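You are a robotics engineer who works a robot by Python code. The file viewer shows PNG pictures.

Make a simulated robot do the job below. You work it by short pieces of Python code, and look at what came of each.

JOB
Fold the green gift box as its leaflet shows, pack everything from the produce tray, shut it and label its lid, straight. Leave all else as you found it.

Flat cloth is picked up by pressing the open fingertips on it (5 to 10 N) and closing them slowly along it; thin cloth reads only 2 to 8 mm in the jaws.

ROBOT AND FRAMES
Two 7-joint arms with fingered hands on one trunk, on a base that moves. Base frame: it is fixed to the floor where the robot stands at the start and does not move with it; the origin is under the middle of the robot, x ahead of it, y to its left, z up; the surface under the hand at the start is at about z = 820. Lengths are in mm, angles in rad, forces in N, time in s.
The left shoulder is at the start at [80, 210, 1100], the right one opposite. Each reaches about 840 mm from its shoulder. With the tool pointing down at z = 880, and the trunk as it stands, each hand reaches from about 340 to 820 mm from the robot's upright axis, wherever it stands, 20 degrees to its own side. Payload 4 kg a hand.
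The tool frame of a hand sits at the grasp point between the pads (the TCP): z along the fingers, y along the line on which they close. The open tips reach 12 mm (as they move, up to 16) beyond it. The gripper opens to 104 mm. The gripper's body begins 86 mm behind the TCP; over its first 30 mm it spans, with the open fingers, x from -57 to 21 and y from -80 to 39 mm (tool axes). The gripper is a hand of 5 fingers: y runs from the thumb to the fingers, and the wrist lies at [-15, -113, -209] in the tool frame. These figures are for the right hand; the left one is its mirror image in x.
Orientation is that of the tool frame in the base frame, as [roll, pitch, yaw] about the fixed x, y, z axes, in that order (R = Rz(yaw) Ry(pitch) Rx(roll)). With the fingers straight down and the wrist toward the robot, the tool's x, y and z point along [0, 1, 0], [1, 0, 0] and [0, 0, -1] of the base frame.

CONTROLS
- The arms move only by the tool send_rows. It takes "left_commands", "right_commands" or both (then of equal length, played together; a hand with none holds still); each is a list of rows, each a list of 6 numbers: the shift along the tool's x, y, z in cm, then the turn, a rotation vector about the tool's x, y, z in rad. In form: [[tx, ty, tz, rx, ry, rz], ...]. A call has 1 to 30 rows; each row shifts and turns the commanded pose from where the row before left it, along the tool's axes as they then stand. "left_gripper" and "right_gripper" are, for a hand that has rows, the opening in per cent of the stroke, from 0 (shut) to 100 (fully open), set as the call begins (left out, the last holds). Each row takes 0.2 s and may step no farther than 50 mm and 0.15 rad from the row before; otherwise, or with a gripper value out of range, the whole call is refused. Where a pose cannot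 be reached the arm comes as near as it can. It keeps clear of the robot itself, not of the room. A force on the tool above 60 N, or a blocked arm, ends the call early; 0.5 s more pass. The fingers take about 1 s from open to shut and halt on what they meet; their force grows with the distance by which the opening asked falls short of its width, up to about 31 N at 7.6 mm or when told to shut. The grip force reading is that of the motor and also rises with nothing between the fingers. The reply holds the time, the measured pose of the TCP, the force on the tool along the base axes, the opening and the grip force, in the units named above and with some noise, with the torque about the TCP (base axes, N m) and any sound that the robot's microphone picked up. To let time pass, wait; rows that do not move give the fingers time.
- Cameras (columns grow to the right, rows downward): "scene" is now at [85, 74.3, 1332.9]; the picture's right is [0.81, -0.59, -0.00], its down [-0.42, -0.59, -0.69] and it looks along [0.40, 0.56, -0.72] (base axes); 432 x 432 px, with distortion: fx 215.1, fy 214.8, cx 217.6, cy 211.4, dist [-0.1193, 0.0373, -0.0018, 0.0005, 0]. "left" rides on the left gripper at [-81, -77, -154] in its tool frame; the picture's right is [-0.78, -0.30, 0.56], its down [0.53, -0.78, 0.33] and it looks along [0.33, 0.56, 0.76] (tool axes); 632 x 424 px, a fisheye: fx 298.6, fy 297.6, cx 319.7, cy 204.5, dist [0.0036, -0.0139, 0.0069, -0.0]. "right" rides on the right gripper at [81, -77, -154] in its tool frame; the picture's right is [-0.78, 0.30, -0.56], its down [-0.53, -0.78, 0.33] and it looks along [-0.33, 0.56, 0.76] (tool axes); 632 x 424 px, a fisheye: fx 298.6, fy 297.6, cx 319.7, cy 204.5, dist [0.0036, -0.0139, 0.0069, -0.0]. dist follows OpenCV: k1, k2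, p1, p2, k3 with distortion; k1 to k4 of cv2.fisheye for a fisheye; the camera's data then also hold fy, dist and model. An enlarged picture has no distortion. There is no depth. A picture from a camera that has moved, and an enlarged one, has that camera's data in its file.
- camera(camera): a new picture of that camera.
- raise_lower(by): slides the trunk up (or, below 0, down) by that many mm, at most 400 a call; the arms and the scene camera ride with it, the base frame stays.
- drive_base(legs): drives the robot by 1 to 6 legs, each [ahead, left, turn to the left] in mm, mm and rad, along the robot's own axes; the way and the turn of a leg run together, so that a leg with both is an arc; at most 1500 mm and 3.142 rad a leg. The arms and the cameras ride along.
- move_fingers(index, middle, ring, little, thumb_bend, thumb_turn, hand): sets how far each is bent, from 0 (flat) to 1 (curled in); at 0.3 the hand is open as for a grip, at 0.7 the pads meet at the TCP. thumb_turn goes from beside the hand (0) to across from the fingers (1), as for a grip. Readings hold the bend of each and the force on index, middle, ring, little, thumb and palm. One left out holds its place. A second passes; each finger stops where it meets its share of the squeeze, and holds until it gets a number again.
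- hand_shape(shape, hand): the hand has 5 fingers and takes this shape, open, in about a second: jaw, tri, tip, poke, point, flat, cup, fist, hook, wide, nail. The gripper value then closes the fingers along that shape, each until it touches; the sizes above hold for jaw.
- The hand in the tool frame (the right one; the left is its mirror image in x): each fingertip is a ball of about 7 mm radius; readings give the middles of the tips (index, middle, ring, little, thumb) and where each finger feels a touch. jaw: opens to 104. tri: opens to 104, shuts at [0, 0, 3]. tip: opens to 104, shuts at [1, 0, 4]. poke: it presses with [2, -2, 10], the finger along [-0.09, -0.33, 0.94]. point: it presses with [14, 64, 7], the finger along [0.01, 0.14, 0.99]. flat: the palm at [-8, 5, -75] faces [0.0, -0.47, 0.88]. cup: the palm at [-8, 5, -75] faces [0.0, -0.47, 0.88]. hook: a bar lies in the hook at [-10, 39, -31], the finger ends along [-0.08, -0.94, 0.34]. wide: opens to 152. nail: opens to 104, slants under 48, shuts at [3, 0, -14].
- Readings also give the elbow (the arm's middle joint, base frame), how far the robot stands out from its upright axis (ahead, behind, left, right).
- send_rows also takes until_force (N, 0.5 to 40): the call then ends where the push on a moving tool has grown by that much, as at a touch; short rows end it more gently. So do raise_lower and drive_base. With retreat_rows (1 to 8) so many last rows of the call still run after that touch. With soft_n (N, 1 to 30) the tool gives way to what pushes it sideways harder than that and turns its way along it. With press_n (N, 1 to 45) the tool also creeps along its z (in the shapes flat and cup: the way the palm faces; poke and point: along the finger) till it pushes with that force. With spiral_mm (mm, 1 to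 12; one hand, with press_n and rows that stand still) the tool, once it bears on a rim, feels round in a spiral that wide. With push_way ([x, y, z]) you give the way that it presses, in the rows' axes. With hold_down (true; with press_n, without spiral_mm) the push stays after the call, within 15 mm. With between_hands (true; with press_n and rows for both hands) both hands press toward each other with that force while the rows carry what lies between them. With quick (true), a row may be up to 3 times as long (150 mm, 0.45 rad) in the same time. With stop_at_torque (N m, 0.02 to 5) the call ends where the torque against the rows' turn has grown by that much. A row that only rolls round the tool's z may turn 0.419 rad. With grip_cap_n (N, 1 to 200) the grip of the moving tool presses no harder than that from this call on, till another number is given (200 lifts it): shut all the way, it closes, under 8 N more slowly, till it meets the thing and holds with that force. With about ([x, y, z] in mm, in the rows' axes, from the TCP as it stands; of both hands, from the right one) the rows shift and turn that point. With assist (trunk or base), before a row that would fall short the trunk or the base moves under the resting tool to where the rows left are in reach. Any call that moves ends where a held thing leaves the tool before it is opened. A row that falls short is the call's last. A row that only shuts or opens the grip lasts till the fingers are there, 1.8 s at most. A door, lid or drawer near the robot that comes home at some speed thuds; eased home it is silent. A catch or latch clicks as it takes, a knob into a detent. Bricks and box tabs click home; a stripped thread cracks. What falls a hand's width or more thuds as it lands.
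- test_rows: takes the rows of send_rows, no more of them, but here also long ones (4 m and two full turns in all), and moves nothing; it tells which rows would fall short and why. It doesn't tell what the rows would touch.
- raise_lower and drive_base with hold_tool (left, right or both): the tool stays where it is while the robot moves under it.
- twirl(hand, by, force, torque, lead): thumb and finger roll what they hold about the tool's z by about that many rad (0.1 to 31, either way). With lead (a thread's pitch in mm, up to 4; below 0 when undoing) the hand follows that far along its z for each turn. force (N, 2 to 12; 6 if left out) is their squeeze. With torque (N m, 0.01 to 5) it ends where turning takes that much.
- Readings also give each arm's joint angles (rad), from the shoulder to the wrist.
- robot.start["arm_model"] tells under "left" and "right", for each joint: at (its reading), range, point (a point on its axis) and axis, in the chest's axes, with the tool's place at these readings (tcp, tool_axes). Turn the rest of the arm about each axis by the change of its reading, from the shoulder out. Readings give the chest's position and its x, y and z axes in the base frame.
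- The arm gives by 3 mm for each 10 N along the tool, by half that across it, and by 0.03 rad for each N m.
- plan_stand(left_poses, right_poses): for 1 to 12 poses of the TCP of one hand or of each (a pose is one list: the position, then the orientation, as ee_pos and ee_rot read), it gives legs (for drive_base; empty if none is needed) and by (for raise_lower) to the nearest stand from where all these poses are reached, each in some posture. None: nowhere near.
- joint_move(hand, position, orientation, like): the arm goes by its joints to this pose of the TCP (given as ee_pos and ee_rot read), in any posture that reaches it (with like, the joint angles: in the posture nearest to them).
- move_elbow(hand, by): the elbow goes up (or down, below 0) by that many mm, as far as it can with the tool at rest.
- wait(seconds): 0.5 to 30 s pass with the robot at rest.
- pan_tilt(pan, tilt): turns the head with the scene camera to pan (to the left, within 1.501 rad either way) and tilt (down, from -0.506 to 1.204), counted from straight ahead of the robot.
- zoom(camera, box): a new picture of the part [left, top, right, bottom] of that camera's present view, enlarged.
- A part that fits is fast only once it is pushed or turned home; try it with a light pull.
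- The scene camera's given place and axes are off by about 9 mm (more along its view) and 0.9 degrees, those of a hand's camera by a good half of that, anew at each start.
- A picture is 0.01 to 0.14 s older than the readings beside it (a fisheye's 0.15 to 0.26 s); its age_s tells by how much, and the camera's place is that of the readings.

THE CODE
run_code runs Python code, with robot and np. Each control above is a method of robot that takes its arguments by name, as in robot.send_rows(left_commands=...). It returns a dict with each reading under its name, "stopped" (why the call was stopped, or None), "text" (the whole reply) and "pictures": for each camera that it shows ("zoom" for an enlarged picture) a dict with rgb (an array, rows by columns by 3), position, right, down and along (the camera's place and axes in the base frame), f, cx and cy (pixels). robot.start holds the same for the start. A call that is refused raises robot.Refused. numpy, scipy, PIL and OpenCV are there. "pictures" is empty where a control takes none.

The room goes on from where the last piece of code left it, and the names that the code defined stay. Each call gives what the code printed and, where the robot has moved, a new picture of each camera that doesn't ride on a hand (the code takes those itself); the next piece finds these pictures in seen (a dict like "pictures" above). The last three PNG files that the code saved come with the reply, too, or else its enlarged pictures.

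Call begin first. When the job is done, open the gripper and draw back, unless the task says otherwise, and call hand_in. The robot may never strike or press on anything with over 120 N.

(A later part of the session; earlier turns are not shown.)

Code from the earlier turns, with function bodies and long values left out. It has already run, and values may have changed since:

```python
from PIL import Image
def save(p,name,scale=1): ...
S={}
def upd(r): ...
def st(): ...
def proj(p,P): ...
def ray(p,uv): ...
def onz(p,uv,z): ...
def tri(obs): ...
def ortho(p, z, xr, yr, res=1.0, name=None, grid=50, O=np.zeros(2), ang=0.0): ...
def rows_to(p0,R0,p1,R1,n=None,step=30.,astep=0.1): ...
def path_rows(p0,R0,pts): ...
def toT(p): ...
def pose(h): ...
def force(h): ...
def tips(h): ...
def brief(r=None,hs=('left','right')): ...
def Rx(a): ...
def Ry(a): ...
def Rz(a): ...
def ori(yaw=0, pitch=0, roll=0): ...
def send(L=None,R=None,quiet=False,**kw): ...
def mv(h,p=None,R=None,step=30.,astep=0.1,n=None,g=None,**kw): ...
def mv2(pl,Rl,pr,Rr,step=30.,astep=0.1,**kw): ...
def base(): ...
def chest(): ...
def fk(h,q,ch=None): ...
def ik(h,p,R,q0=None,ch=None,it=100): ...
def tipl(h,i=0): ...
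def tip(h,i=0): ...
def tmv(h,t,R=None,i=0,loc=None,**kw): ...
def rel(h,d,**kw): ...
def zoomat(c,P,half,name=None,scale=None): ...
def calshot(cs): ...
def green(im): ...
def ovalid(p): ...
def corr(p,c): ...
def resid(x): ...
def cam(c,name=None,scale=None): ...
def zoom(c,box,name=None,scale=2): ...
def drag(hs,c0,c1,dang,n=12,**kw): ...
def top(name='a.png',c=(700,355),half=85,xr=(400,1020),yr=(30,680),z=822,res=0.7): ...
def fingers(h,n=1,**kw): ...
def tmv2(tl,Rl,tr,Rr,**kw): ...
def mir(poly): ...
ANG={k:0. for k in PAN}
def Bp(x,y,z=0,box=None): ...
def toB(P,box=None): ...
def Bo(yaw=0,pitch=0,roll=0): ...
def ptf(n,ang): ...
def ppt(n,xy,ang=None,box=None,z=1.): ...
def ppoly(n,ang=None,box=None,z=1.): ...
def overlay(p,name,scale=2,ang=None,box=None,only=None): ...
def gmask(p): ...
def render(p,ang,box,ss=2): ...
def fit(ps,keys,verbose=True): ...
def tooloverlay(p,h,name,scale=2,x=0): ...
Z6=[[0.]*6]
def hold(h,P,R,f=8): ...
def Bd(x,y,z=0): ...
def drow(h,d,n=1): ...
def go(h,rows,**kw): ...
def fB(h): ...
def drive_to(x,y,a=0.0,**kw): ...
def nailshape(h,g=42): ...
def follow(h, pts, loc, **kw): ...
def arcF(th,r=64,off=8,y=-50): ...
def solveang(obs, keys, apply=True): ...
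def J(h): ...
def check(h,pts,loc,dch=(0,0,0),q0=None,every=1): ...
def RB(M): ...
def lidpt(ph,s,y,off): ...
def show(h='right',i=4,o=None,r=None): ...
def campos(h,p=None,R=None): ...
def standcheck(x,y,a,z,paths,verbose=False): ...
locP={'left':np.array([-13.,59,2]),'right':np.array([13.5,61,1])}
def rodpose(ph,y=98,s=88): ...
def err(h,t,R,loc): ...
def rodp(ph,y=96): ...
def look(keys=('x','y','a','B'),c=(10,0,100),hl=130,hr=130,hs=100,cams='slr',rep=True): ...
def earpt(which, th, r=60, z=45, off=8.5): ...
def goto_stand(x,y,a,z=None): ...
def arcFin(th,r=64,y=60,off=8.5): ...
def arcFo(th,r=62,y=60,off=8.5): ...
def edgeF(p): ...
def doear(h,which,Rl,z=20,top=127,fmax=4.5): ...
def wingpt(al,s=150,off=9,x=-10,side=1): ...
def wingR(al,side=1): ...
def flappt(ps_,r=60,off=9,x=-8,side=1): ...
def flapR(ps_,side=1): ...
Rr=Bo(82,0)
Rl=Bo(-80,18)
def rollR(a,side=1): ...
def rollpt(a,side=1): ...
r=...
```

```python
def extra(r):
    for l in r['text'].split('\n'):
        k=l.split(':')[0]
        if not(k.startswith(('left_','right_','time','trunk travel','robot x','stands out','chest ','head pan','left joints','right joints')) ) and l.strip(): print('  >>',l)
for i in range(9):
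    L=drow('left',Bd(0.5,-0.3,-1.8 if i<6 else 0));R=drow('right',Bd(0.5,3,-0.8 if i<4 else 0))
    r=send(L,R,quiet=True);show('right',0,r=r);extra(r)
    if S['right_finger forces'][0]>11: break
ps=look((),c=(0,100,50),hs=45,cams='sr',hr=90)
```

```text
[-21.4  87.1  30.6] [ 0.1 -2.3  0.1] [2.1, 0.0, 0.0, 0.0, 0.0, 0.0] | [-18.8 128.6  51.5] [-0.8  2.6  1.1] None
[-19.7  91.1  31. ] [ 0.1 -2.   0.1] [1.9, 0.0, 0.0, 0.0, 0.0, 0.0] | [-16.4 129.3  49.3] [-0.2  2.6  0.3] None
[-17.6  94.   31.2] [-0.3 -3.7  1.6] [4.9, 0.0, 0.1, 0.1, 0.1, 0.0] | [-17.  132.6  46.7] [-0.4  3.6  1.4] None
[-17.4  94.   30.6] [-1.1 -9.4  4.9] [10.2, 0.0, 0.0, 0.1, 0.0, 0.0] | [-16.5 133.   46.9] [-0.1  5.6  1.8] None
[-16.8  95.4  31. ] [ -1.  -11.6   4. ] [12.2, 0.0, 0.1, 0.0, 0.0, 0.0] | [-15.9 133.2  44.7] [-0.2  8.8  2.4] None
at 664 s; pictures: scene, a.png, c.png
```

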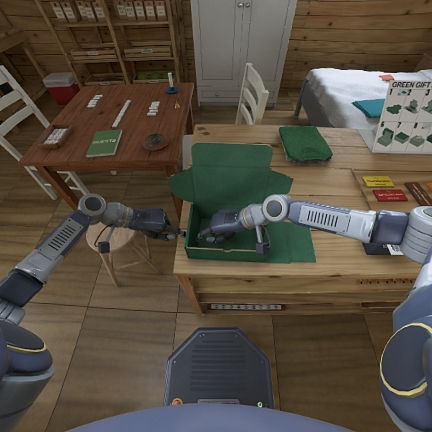

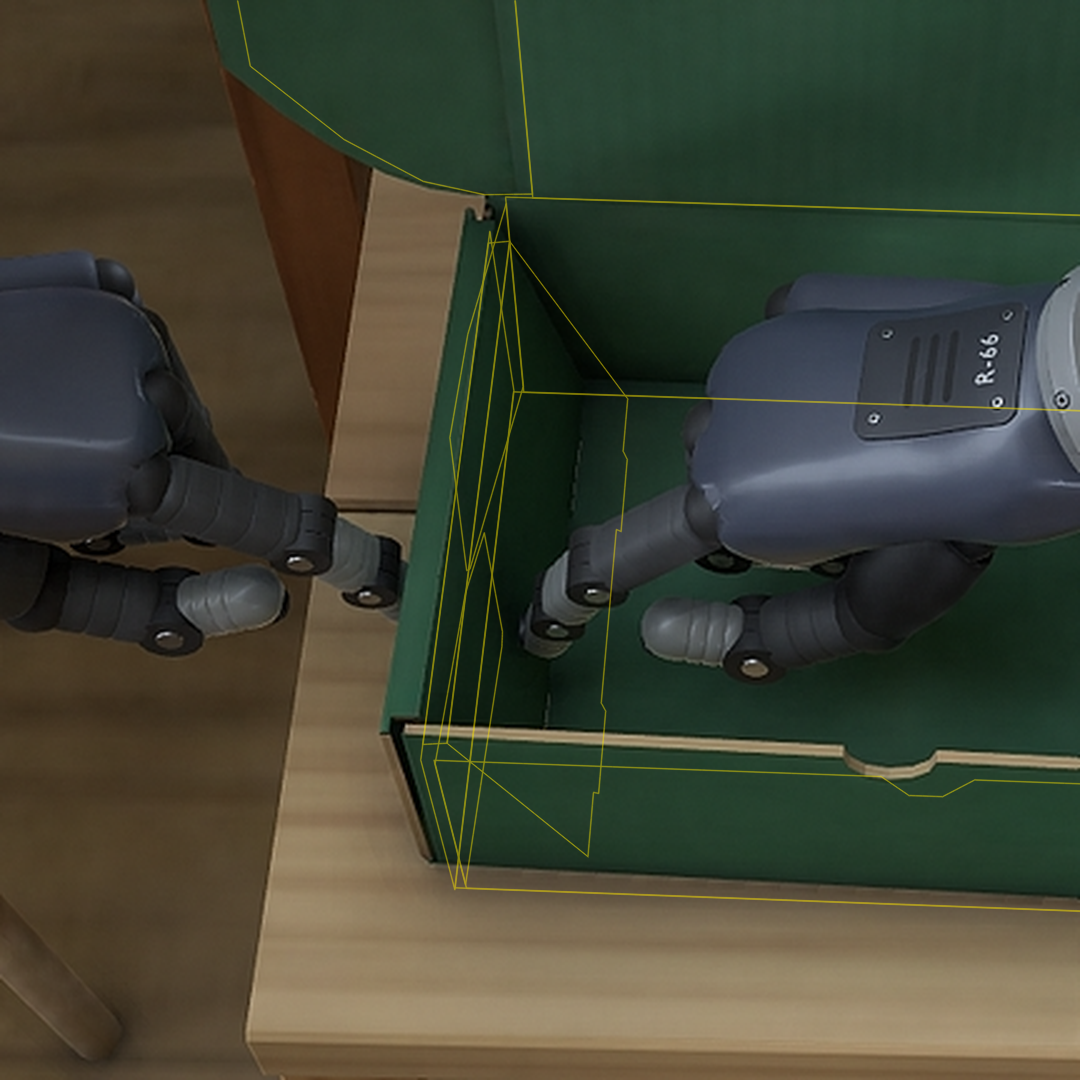

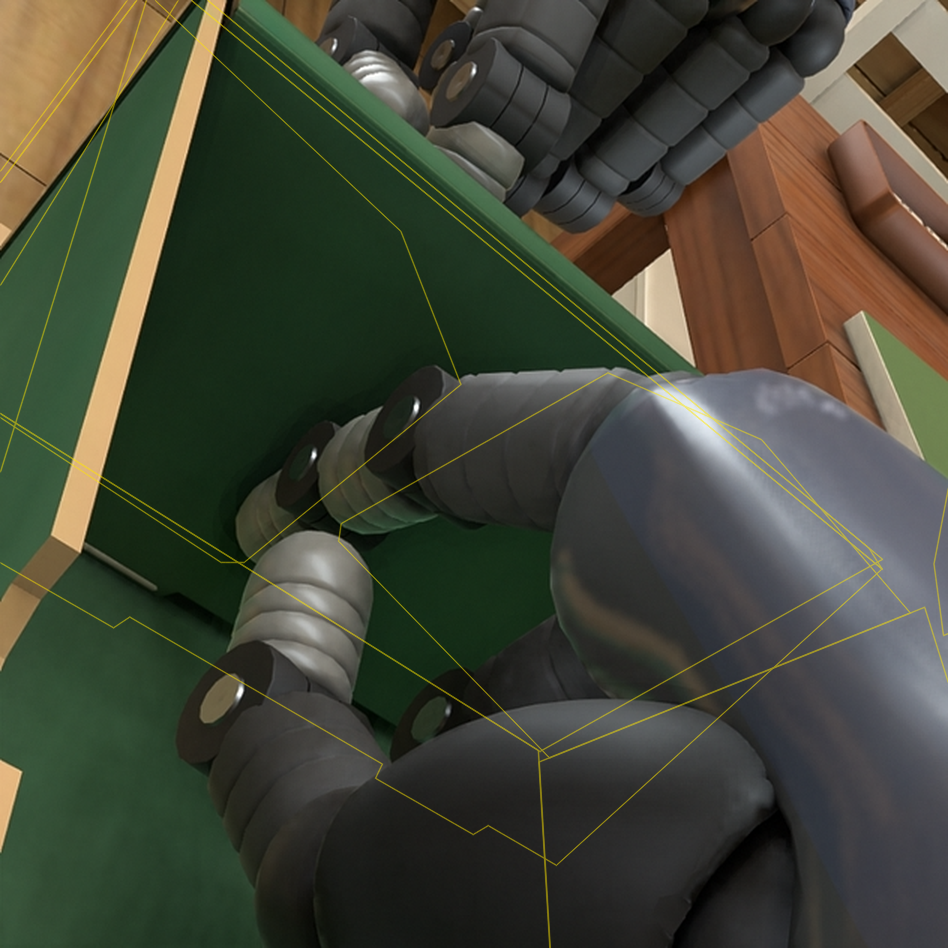

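```python
r=send(drow('left',Bd(0,-2,0)),drow('right',Bd(0,-7,1.5),2),quiet=True);show('right',0,r=r)
r=send(drow('left',Bd(0,-1,-15),4),drow('right',Bd(2,-2.5,-16),4),quiet=True);show('right',0,r=r)
for i in range(10):
    L=drow('left',Bd(0,-1.0,-0.4));R=drow('right',Bd(0,2.0,0.8))
    r=send(L,R,quiet=True);show('right',0,r=r);extra(r)
    if S['right_finger forces'][0]>15 or 'click' in r['text']: break
ps=look((),c=(0,100,50),hs=45,cams='sr',hr=90)
```

```text
[-14.3  93.1  30.5] [ 0.3 -8.8  0.1] [9.0, 0.1, 0.0, 0.1, 0.1, 0.1] | [-13.1 128.4  43. ] [-0.6  8.8 -1.3] None
[-16.9  92.8  23.2] [-0.6 -9.3  5.5] [10.3, 0.1, 0.0, 0.0, 0.0, 0.1] | [-13.6 128.   32.5] [ 0.4 12.3  3.9] None
[-14.7  92.8  23.7] [-1.4 -8.8  4.1] [9.4, 0.0, 0.1, 0.1, 0.0, 0.0] | [-15.  127.4  31.5] [-0.   9.7  4.6] None
[-15.5  90.1  20.2] [ -0.4 -12.    6.8] [12.0, 0.1, 0.0, 0.1, 0.0, 0.0] | [-15.4 127.   30.2] [ 0.3 10.2  3.2] None
[-14.7  92.6  18.4] [ -0.7 -12.2   6.2] [13.2, 0.1, 0.1, 0.0, 0.0, 0.0] | [-13.7 127.4  30.2] [-0.5 10.8  5.8] None
[-15.3  95.8  20. ] [ -0.2 -10.9   3.5] [11.7, 0.1, 0.0, 0.0, 0.1, 0.0] | [-15.3 128.1  28.7] [ 1.1 14.5  4.9] None
[-15.6  99.5  17.6] [-0.4 -9.1  0.6] [9.1, 0.0, 0.0, 0.1, 0.0, 0.0] | [-16.6 123.   30.8] [-0.6 11.   0.6] None
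[-16.1 101.8  21.3] [  0.4 -10.1   1.1] [10.4, 0.0, 0.1, 0.1, 0.0, 0.0] | [-13.6 122.   30.3] [-0.9 11.7  2.9] None
[-13.4  98.8  18.7] [ -0.7 -12.4   2.6] [12.5, 0.0, 0.0, 0.1, 0.0, 0.0] | [-15.9 120.8  29.8] [-0.7 12.4  5. ] None
[-15.9 100.9  19.8] [ -0.3 -14.4   1.7] [14.3, 0.1, 0.0, 0.0, 0.0, 0.1] | [-15.8 121.3  28.5] [-0.5 13.4  5.4] None
[-15.9 100.5  20.8] [ -1.  -16.9   0.2] [16.7, 0.1, 0.0, 0.1, 0.0, 0.1] | [-13.9 123.4  27.2] [-1.1 14.1  5.5] None
at 673 s; pictures: scene, a.png, c.png
```

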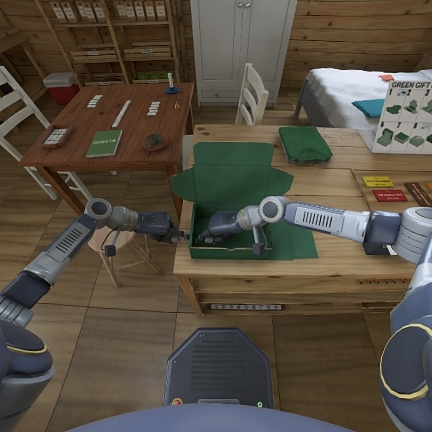

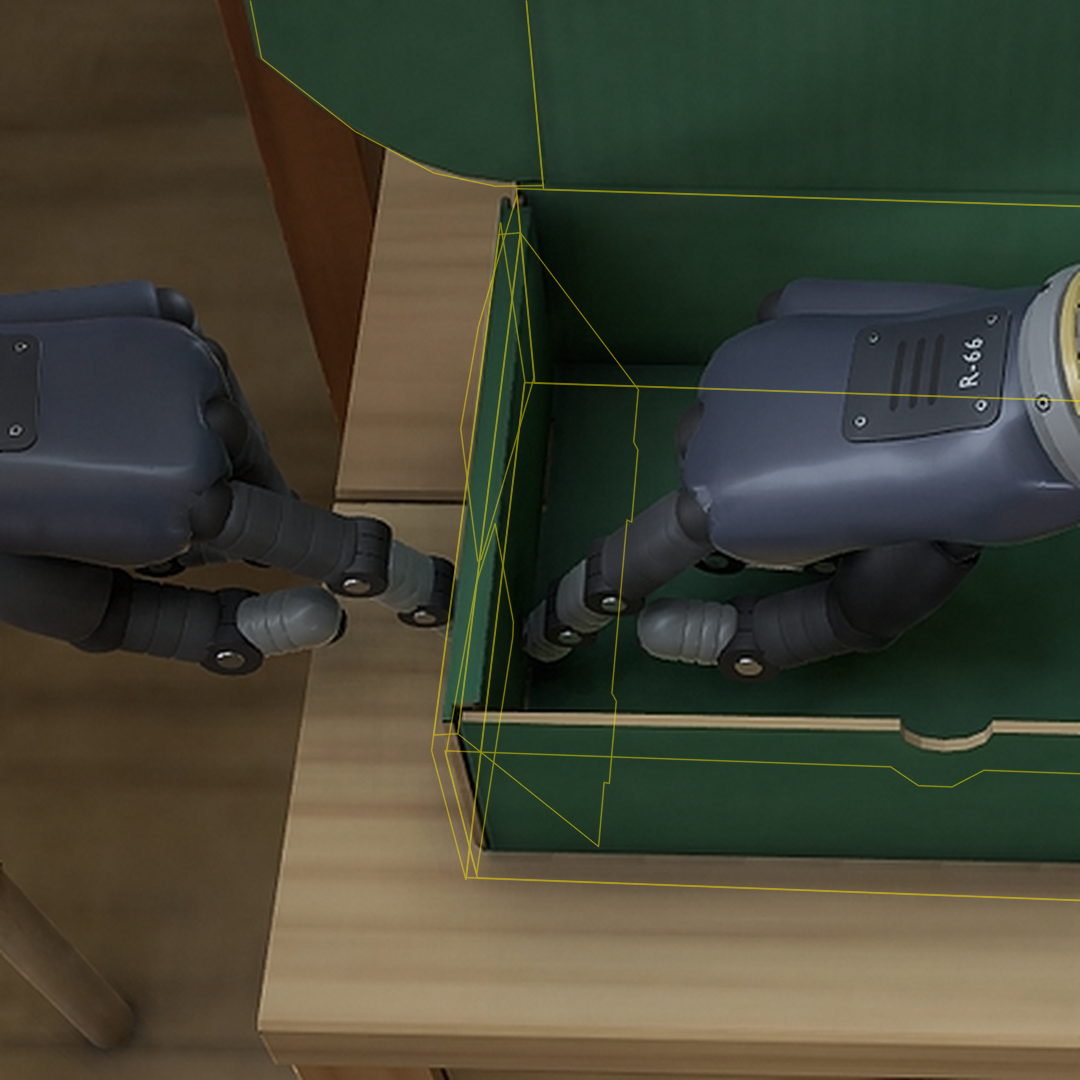

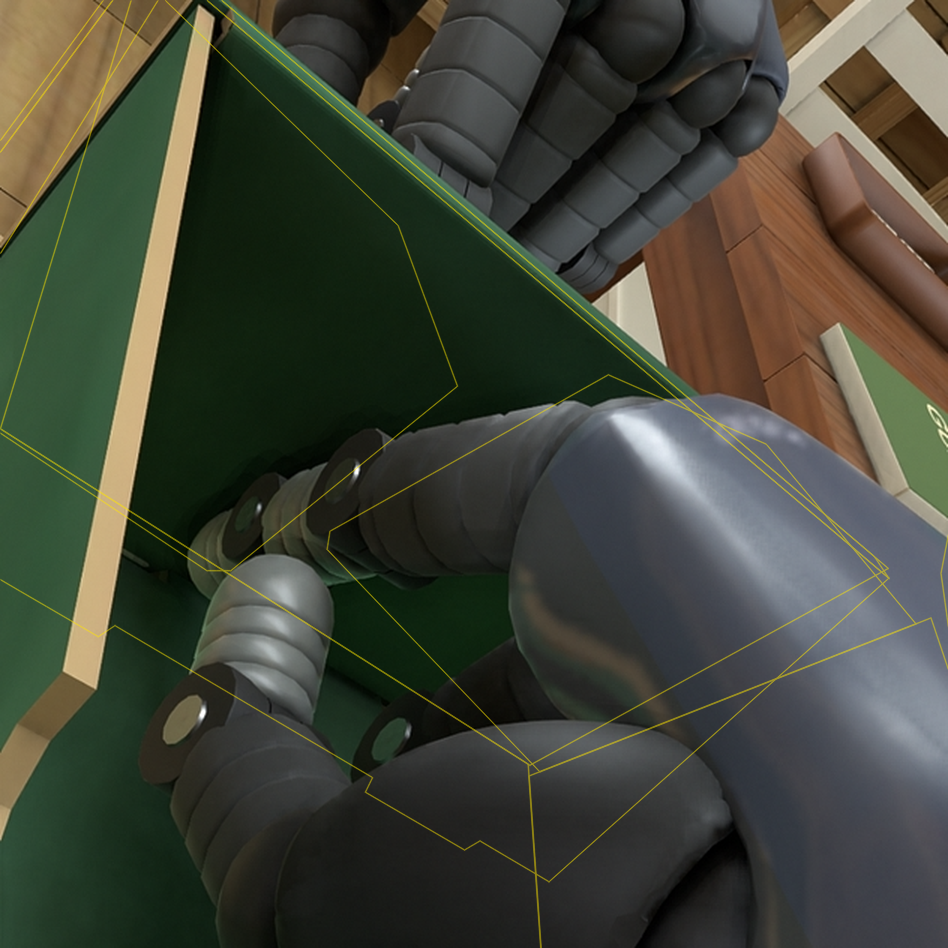

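```python
print(r['text'])
for i in range(5):
    r=send(drow('left',Bd(0,2.5,0)),drow('right',Bd(0,-3,0)),quiet=True);show('right',0,r=r);extra(r)
r=send(drow('left',Bd(0,15,0),3),drow('right',Bd(0,-25,5),3),quiet=True);show('right',0,r=r);extra(r)
ANG['TL']=90;ANG['IL']=90
st();p=zoomat('scene',Bp(10,0,100),100);fit([p],['x','y','a','B'])
ps=look((),c=(0,100,30),hs=45,cams='sr',hr=90)
```

```text
time: 672.2
left_ee_pos: [265.5, 804.7, 828.5]
left_ee_rot: [2.811, -0.003, 0.518]
left_wrist_force: [-5.8, 12.9, 5.5]
left_ft_torque: [-0.53, -0.18, -0.15]
left_gripper_width: 96.0
left_gripper_force: 0.0
left_shape: point
left_bend: [0.31, 1.0, 1.0, 1.0, 0.98, 0.88]
left_finger forces: [14.1, 0.0, 0.0, 0.0, 0.0, 0.1]
left_fingertips: [[-12.9, 60.2, 0.9], [9.7, -7.5, -57.7], [24.7, -10.1, -63.5], [37.1, -8.4, -68.1], [-17.1, 31.1, -27.5]]
left_touch: [[-18.0, 65.6, 5.5], -, -, -, -]
left_joint angles: [1.145, 0.829, -1.613, 1.353, 1.838, -1.122, -1.485]
left_elbow: [-107.2, 950.9, 1033.2]
right_ee_pos: [315.8, 673.7, 830.7]
right_ee_rot: [2.948, 0.004, -2.898]
right_wrist_force: [4.8, -16.2, 0.2]
right_ft_torque: [0.22, 0.07, 0.21]
right_gripper_width: 96.1
right_gripper_force: 0.0
right_shape: point
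right_bend: [0.32, 1.0, 1.0, 1.0, 0.98, 0.87]
right_finger forces: [16.7, 0.1, 0.0, 0.1, 0.0, 0.1]
right_fingertips: [[13.8, 58.6, 1.1], [-10.6, -6.9, -57.8], [-25.1, -10.1, -63.0], [-37.5, -8.7, -67.1], [17.8, 31.4, -26.3]]
right_touch: [[13.7, 64.6, 0.4], -, -, -, -]
right_joint angles: [0.644, 1.157, -1.944, 1.464, 1.883, -0.506, -0.962]
right_elbow: [325.5, 251.3, 1117.5]
left joints allow a turn about the tool's z of: [2.094, -2.793]
right joints allow a turn about the tool's z of: [0.175, -2.443]
trunk travel left (down, up): [-608.0, 232.0]
robot x, y, heading: [-89.5, 501.9, 0.386]
stands out: [505.0, 270.0, 493.0, 458.0]
chest position: [-88.9, 504.0, 1232.8]
chest axes: [[0.9255, 0.3788, -0.0017], [-0.3788, 0.9255, -0.0001], [0.0016, 0.0008, 1.0]]
head pan, tilt: [0.0, 0.949]
[-14.5 100.7  21. ] [  0.9 -13.7  -2.9] [13.9, 0.0, 0.0, 0.0, 0.0, 0.0] | [-15.5 125.8  28.6] [-0.9 13.8  2.4] None
[-16.7  99.9  22.3] [  0.3 -11.6  -2.8] [12.8, 0.1, 0.0, 0.0, 0.1, 0.0] | [-14.7 124.2  27.4] [-0.8 13.1  3.8] None
[-15.8 101.8  22.5] [  0.4 -10.1  -2.4] [10.1, 0.1, 0.1, 0.0, 0.2, 0.1] | [-14.9 125.1  30.7] [-0.8 10.4  2.2] None
[-15.2 100.6  23.6] [-0.  -5.3 -1.6] [5.6, 0.0, 0.0, 0.1, 0.0, 0.1] | [-16.4 124.1  26.5] [-1.5  5.2  0.6] None
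[-14.5 101.3  25.5] [-0.3 -2.6 -1.8] [2.5, 0.0, 0.0, 0.1, 0.0, 0.0] | [-16.1 126.4  27.2] [-0.2  2.2  0.5] None
[-15.2  70.2  29.3] [ 0.1 -0.7  0.6] [0.1, 0.1, 0.1, 0.0, 0.1, 0.0] | [-16.5 143.1  25.7] [-0.3 -0.1 -0.6] None
{'x': 551.4, 'y': 478.7, 'a': 1.2} {'B': 83.9}
at 678 s; pictures: scene, a.png, c.png
```

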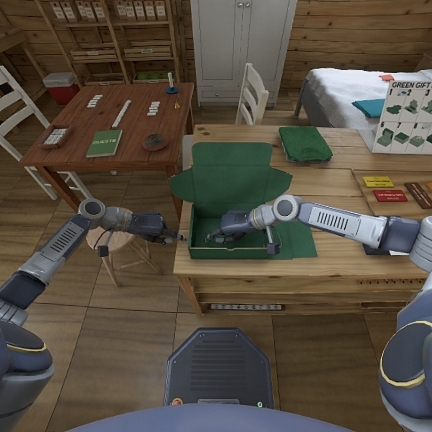

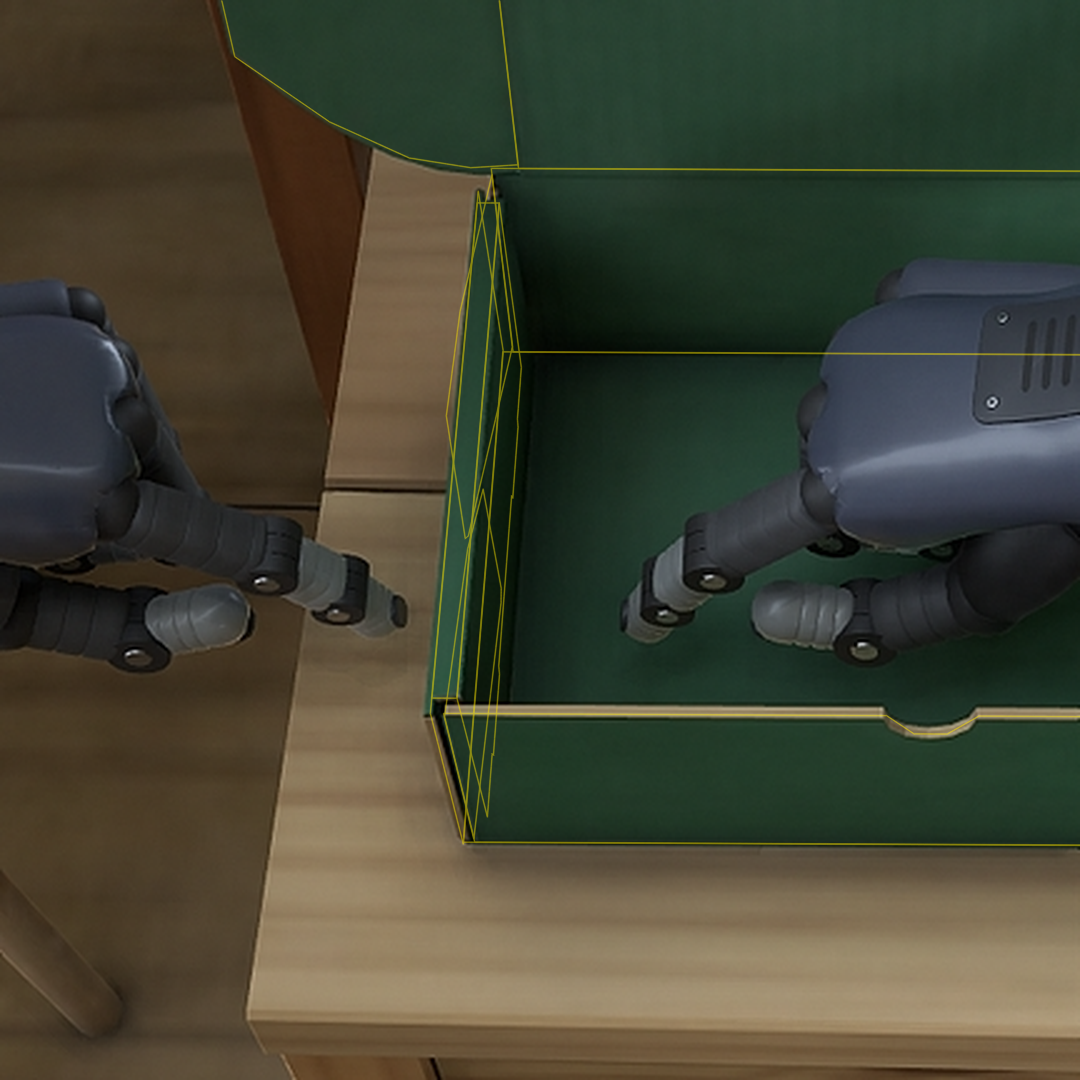

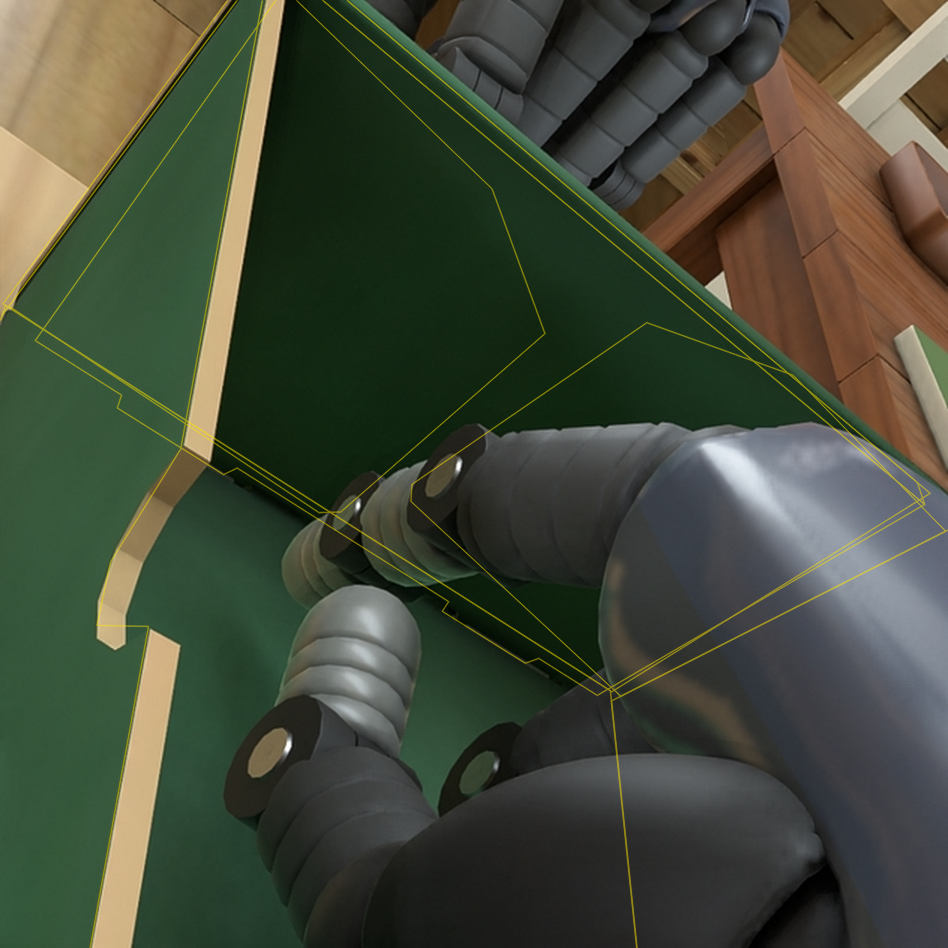

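```python
r=follow('right',[(Bp(-5,55,40),Bo(84,5)),(Bp(10,30,100),Bo(70,-10))],locP['right'],quiet=True)
st()
p1=zoomat('right',Bp(-40,110,3),28,'a.png',1.5);p2=zoomat('right',Bp(40,110,3),28,'b.png',1.5)
p3=zoomat('scene',Bp(0,105,20),36,'c.png',2)
print(proj(p1,np.array([Bp(-55,110,2),Bp(-25,110,2),Bp(-25,115,2)]))*1.5,proj(p2,np.array([Bp(55,110,2),Bp(25,110,2),Bp(25,115,2)]))*1.5)
```

```text
[[320.807 429.831]
 [662.298 557.233]
 [671.644 507.544]] [[601.144 538.41 ]
 [329.613 437.108]
 [336.154 390.029]]
at 681 s; pictures: scene, a.png, b.png, c.png
```

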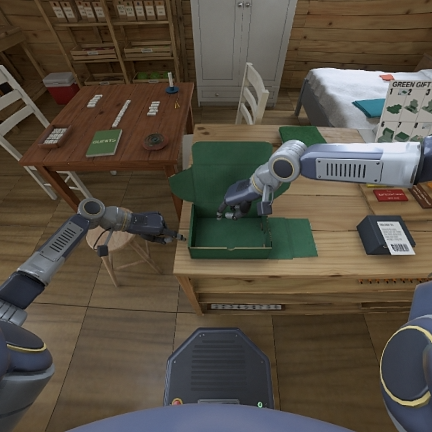

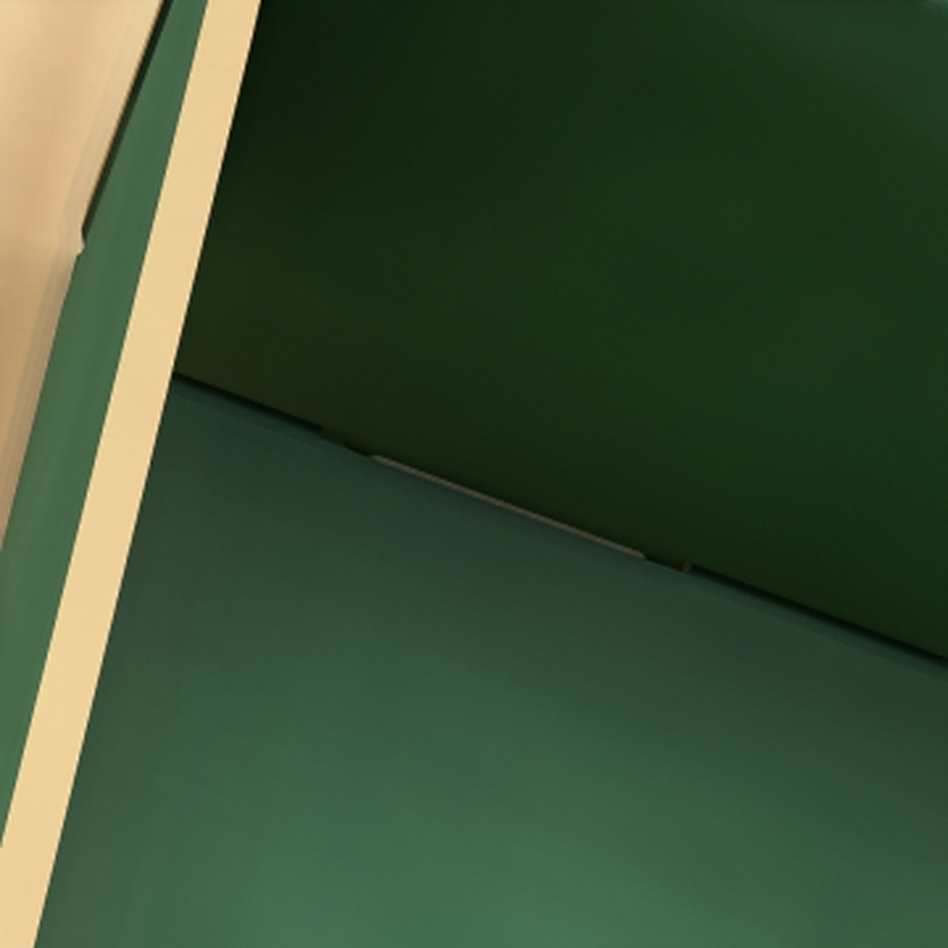

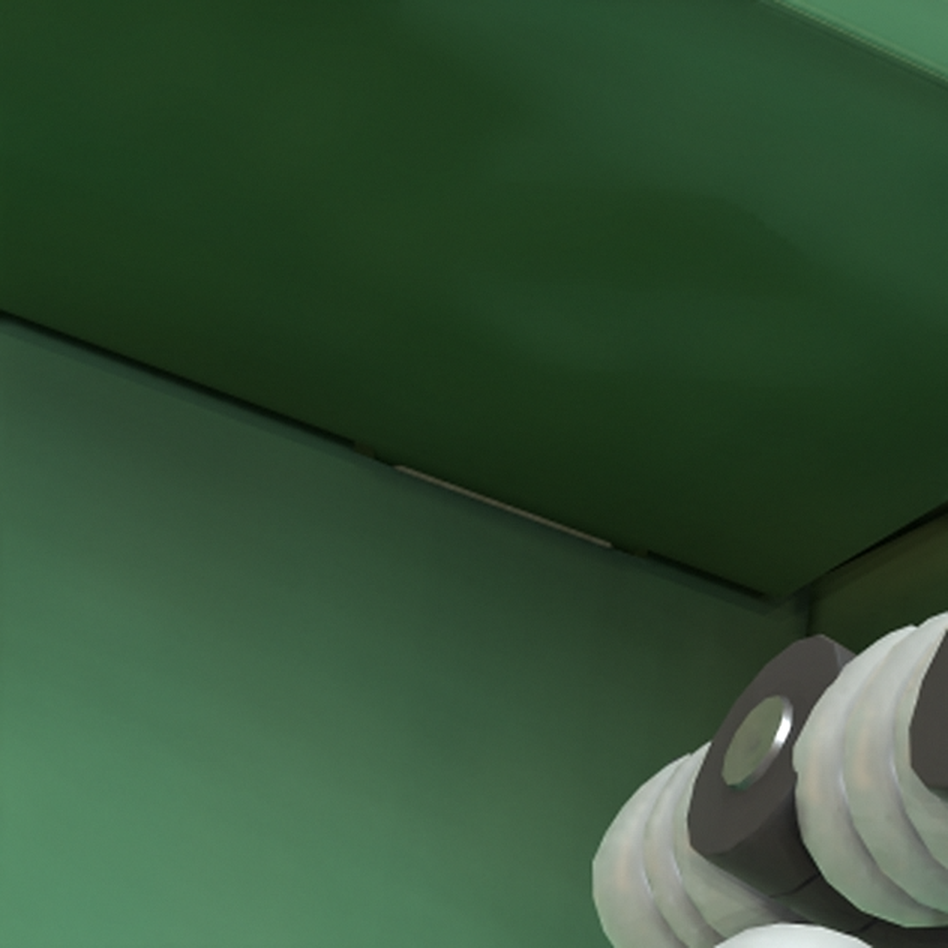

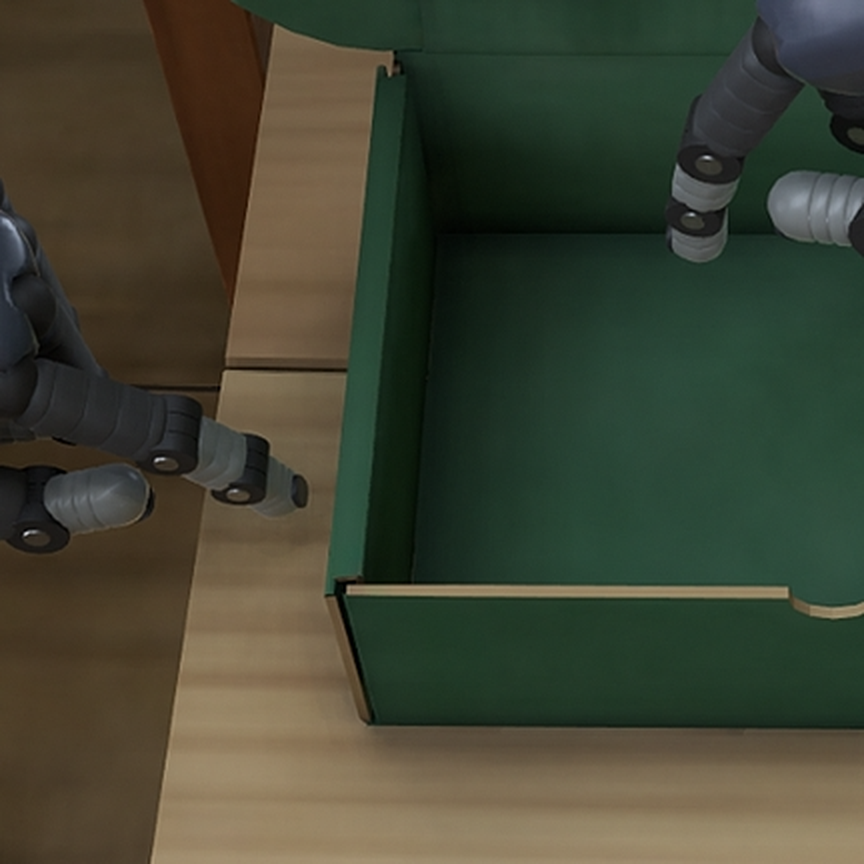

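```python
print([k for k in S if not k.startswith(('left_','right_'))])
print({k:S[k] for k in S if 'sound' in k or 'hear' in k})
for p_,n in((p1,'a.png'),(p2,'b.png')):
    im=p_['rgb'].astype(float)[200:430,180:480];im=np.clip(im*2.8,0,255).astype(np.uint8)
    Image.fromarray(im).resize((1200,920),Image.LANCZOS).save(n)
```

```text
['stopped', 'time', 'trunk travel left (down, up)', 'robot x, y, heading', 'stands out', 'chest position', 'chest axes', 'head pan, tilt', "left joints allow a turn about the tool's z of", "right joints allow a turn about the tool's z of", 'stopped in row 10 (right hand)', 'stopped in row 9 (left hand)', 'stopped in row 8 (left hand)', 'stopped in row 8 (right hand)', 'stopped in row 6 (left hand)', 'stopped in row 6 (right hand)', 'right hand out of reach, approached as far as the arm can']
{}
at 681 s; pictures: a.png, b.png
```

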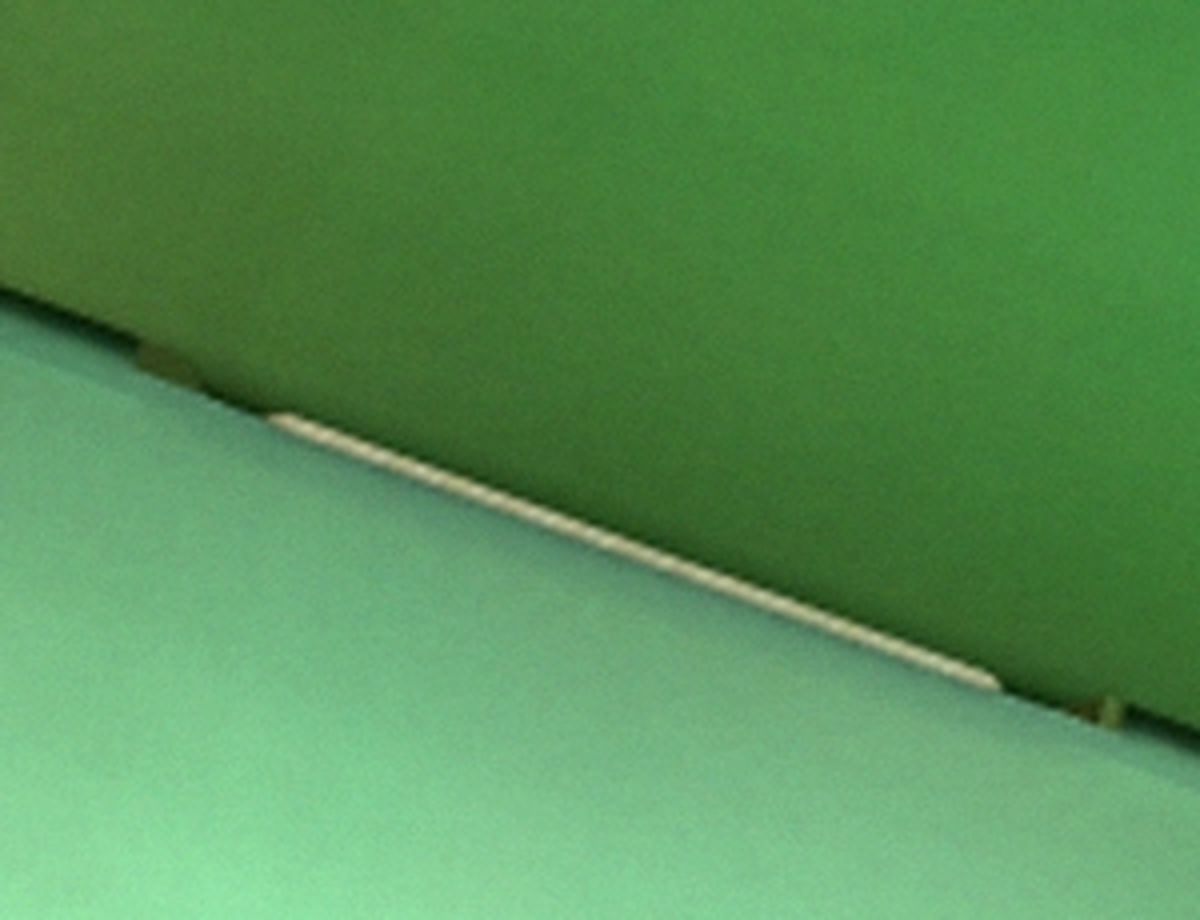

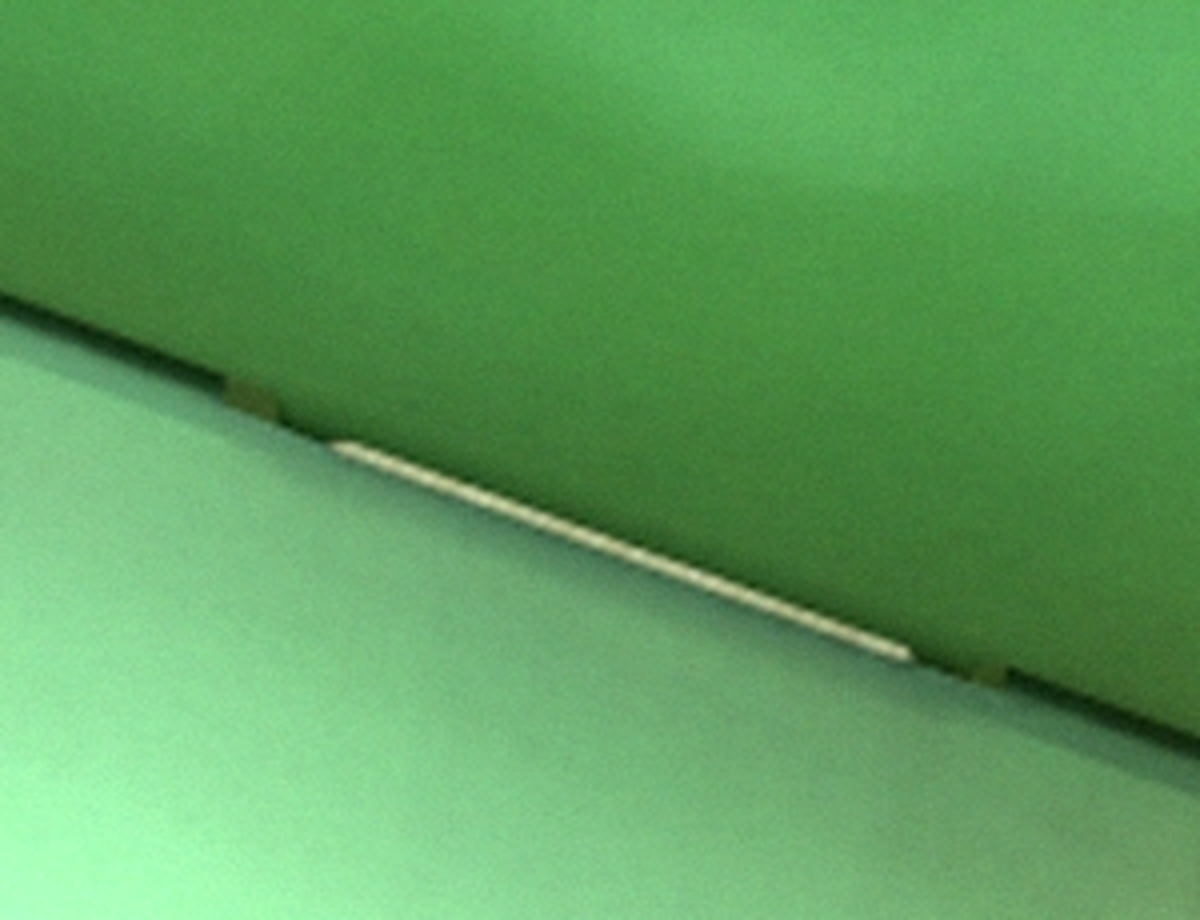

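```python
Rl=Bo(-75,0)
r=follow('left',[(Bp(-10,155,105),Bo(-75,10)),(Bp(0,114.5,100),Rl)],locP['left'],quiet=True)
r=rel('left',[0,0,-16],n=8,until_force=2,quiet=True);show('left',0,r=r);print(S['left_touch'])
for f in(5,9,13):
    r=go('left',Z6*5,press_n=f,quiet=True);show('left',0,r=r);extra(r)
pa=zoomat('right',Bp(-40,110,3),28)
r=rel('left',[0,0,20],quiet=True);extra(r);st()
pb=zoomat('right',Bp(-40,110,3),28)
for p_,n in((pa,'a.png'),(pb,'b.png')):
    im=p_['rgb'].astype(float)[200:430,180:480];im=np.clip(im*2.8,0,255).astype(np.uint8)
    Image.fromarray(im).resize((900,690),Image.LANCZOS).save(n)
p3=zoomat('scene',Bp(0,105,40),36,'c.png',2)
```

```text
[ -1.8 114.4  86.1] [ 0.1 -0.3  1.7] [1.8, 0.0, 0.0, 0.0, 0.0, 0.0] | [ 10.   29.8 101.1] [-0.6 -0.6  0.5] None
[[-14.4, 63.4, 5.0], None, None, None, None]
[ -0.2 115.1  88.7] [-0.   0.8  3.8] [4.0, 0.0, 0.0, 0.0, 0.1, 0.0] | [  9.8  29.7 101.1] [-0.2  0.5  0. ] None
  >> heard: click, click
[ -1.8 113.5  84.5] [0.1 0.5 6.7] [7.2, 0.0, 0.0, 0.1, 0.1, 0.0] | [  9.9  29.8 101.1] [-0.7 -0.1  0.5] None
[ -1.5 113.6  84.9] [ 0.7  2.8 11.9] [12.2, 0.0, 0.0, 0.0, 0.0, 0.0] | [  9.6  29.9 101.1] [-0.2  0.2 -0.4] None
at 690 s; pictures: scene, a.png, b.png, c.png
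```

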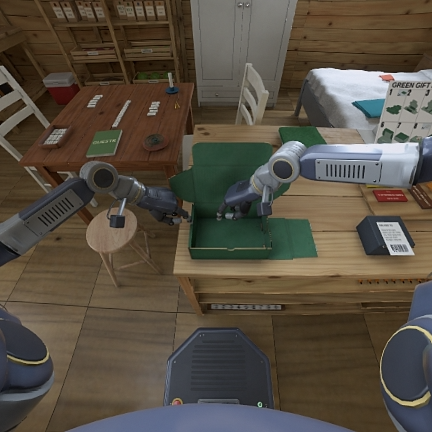

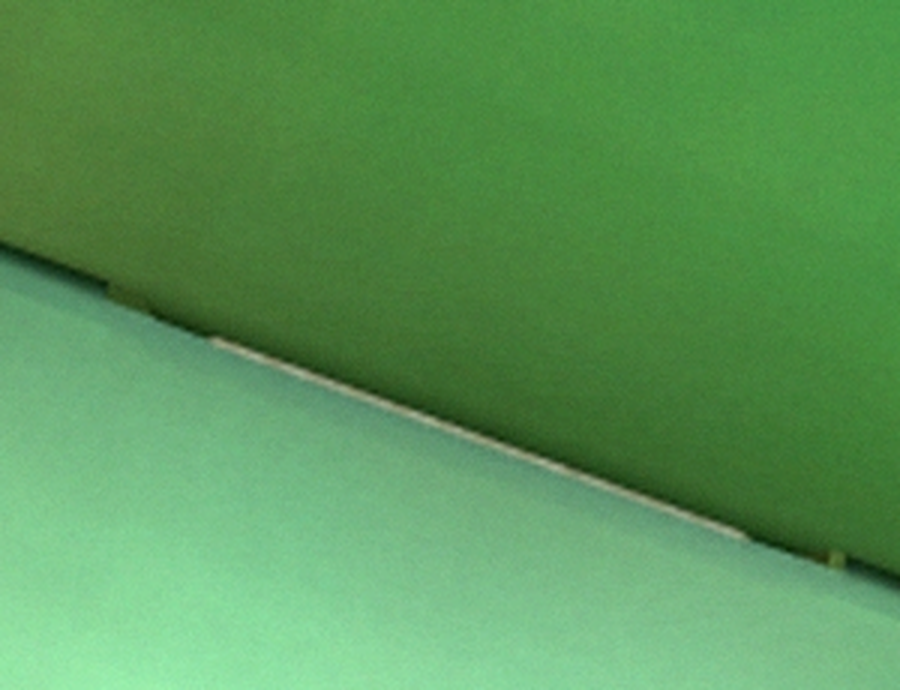

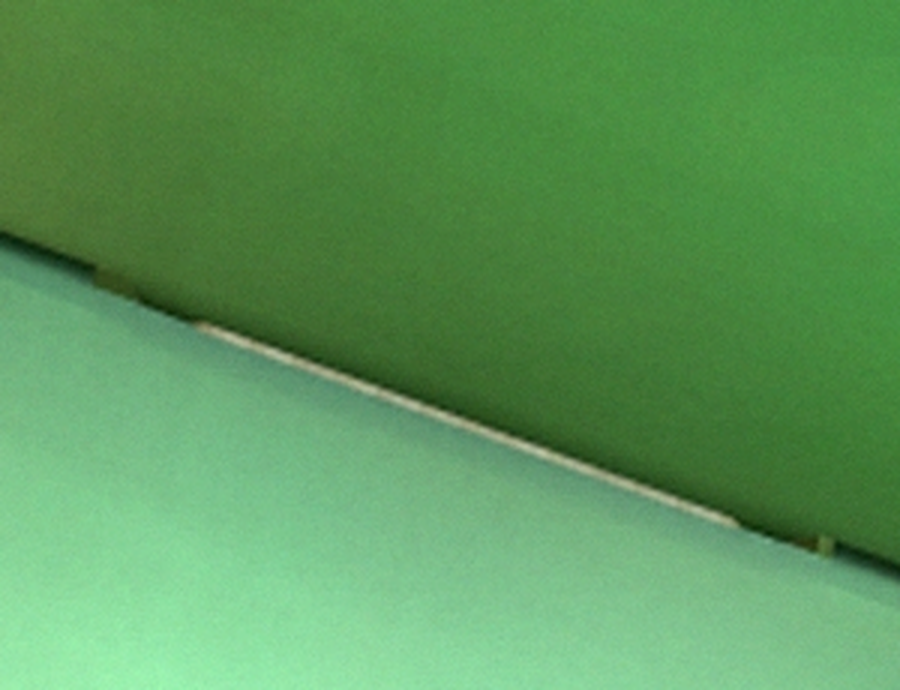

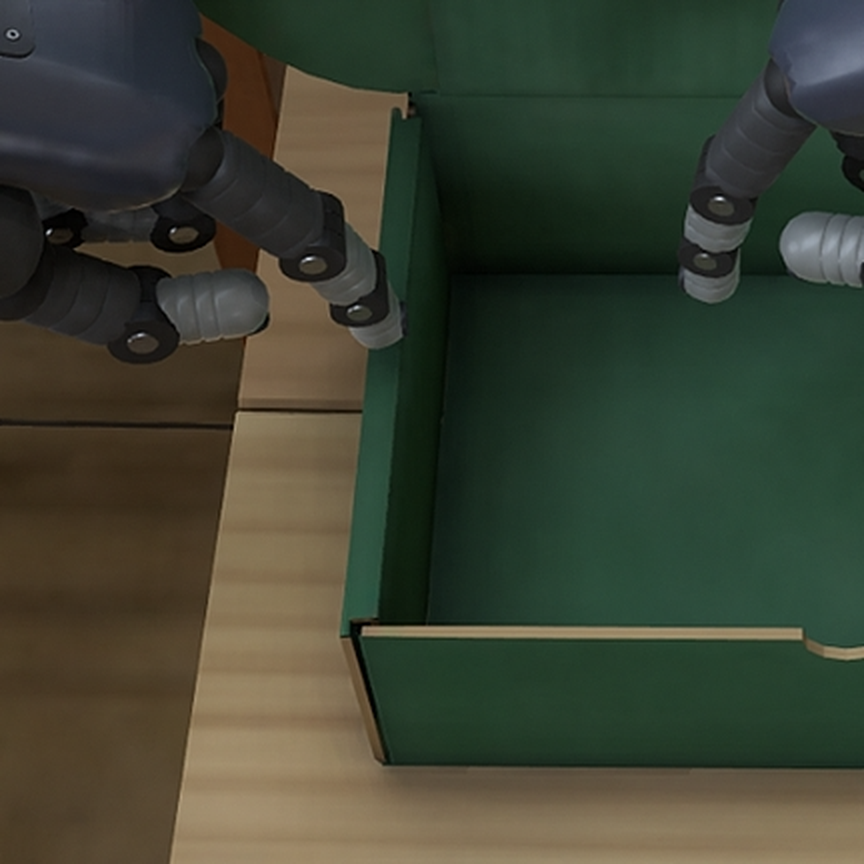

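```python
r=follow('left',[(Bp(0,113.5,96),Rl)],locP['left'],quiet=True)
r=rel('left',[0,0,-14],n=7,until_force=2,quiet=True);show('left',0,r=r);extra(r)
for f in(6,12):
    r=go('left',Z6*5,press_n=f,quiet=True);show('left',0,r=r);extra(r)
r=rel('left',[0,0,30],quiet=True);extra(r)
```

```text
[ -0.2 114.   88.6] [0.4 0.2 0.6] [0.2, 0.1, 0.0, 0.1, 0.0, 0.0] | [  9.9  29.8 100.4] [-0.2  0.3  0.3] stopped in row 7 (left hand): the force on the tool changed by as much as was asked; the commanded pose now lies on the row's line, as far along as the tool got
  >> stopped in row 7 (left hand): the force on the tool changed by as much as was asked; the commanded pose now lies on the row's line, as far along as the tool got
[  0.4 112.   87.1] [-0.6  0.9  6.4] [5.5, 0.0, 0.1, 0.0, 0.1, 0.0] | [ 10.1  30.5 100.6] [ 0.3 -0.6  0.1] None
[ -0.7 110.5  86. ] [-1.7  3.7 11.9] [12.5, 0.0, 0.0, 0.1, 0.1, 0.1] | [  9.8  30.5 100.8] [-0.4 -0.3  0.7] None
at 696 s; pictures: scene
```

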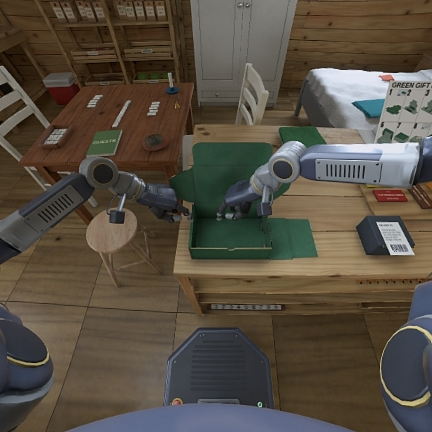

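```python
r=follow('right',[(Bp(-20,-60,140),Bo(65,5)),(Bp(-30,-310,120),Bo(48,30))],locP['right'],quiet=True);J('right')
st();p=zoomat('scene',Bp(10,0,100),100);fit([p],['x','y','a','B'])
Rl=Bo(-75,0)
r=follow('left',[(Bp(5,116.5,98),Rl)],locP['left'],quiet=True)
r=rel('left',[0,0,-16],n=8,until_force=2,quiet=True);show('left',0,r=r)
r=go('left',Z6*3,press_n=6,quiet=True);show('left',0,r=r)
for i in range(3):
    r=go('left',drow('left',Bd(0,4,0),2),press_n=6,quiet=True);show('left',0,r=r);extra(r)
ps=look((),c=(0,-100,30),hs=80,cams='sr',hr=110)
```

```text
right q [ 1.83  1.09 -1.73  1.35  2.36 -1.15 -1.66] elbow [ 100.   35. 1097.]
{'x': 551.9, 'y': 477.6, 'a': 1.3} {'B': 84.0}
[  5.2 119.3  88.7] [-0.4  0.5  0.2] [0.1, 0.0, 0.0, 0.1, 0.1, 0.1] | [ -31.2 -309.3  120.3] [-0.6  0.2 -0.4] stopped in row 8 (left hand): the force on the tool changed by as much as was asked; the commanded pose now lies on the row's line, as far along as the tool got
[  4.8 117.   87. ] [0.3 2.4 5.2] [6.0, 0.1, 0.0, 0.0, 0.0, 0.0] | [ -31.5 -308.9  120.6] [-1.2  0.2  0.3] None
[  4.9 119.4  87.3] [-0.1  0.7  4.1] [4.0, 0.0, 0.1, 0.0, 0.1, 0.0] | [ -31.5 -309.4  120.5] [0.1 0.5 0.2] None
[  3.7 122.7  87.5] [-0.4 -1.2  4. ] [4.0, 0.0, 0.0, 0.0, 0.1, 0.0] | [ -31.6 -309.5  120.4] [0.3 0.1 0.7] None
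[  4.4 128.3  79.6] [-1.  -0.6  0.4] [0.0, 0.0, 0.0, 0.0, 0.0, 0.1] | [ -31.5 -309.2  120.6] [ 0.5 -0.  -0.8] None
at 709 s; pictures: scene, a.png, c.png
```

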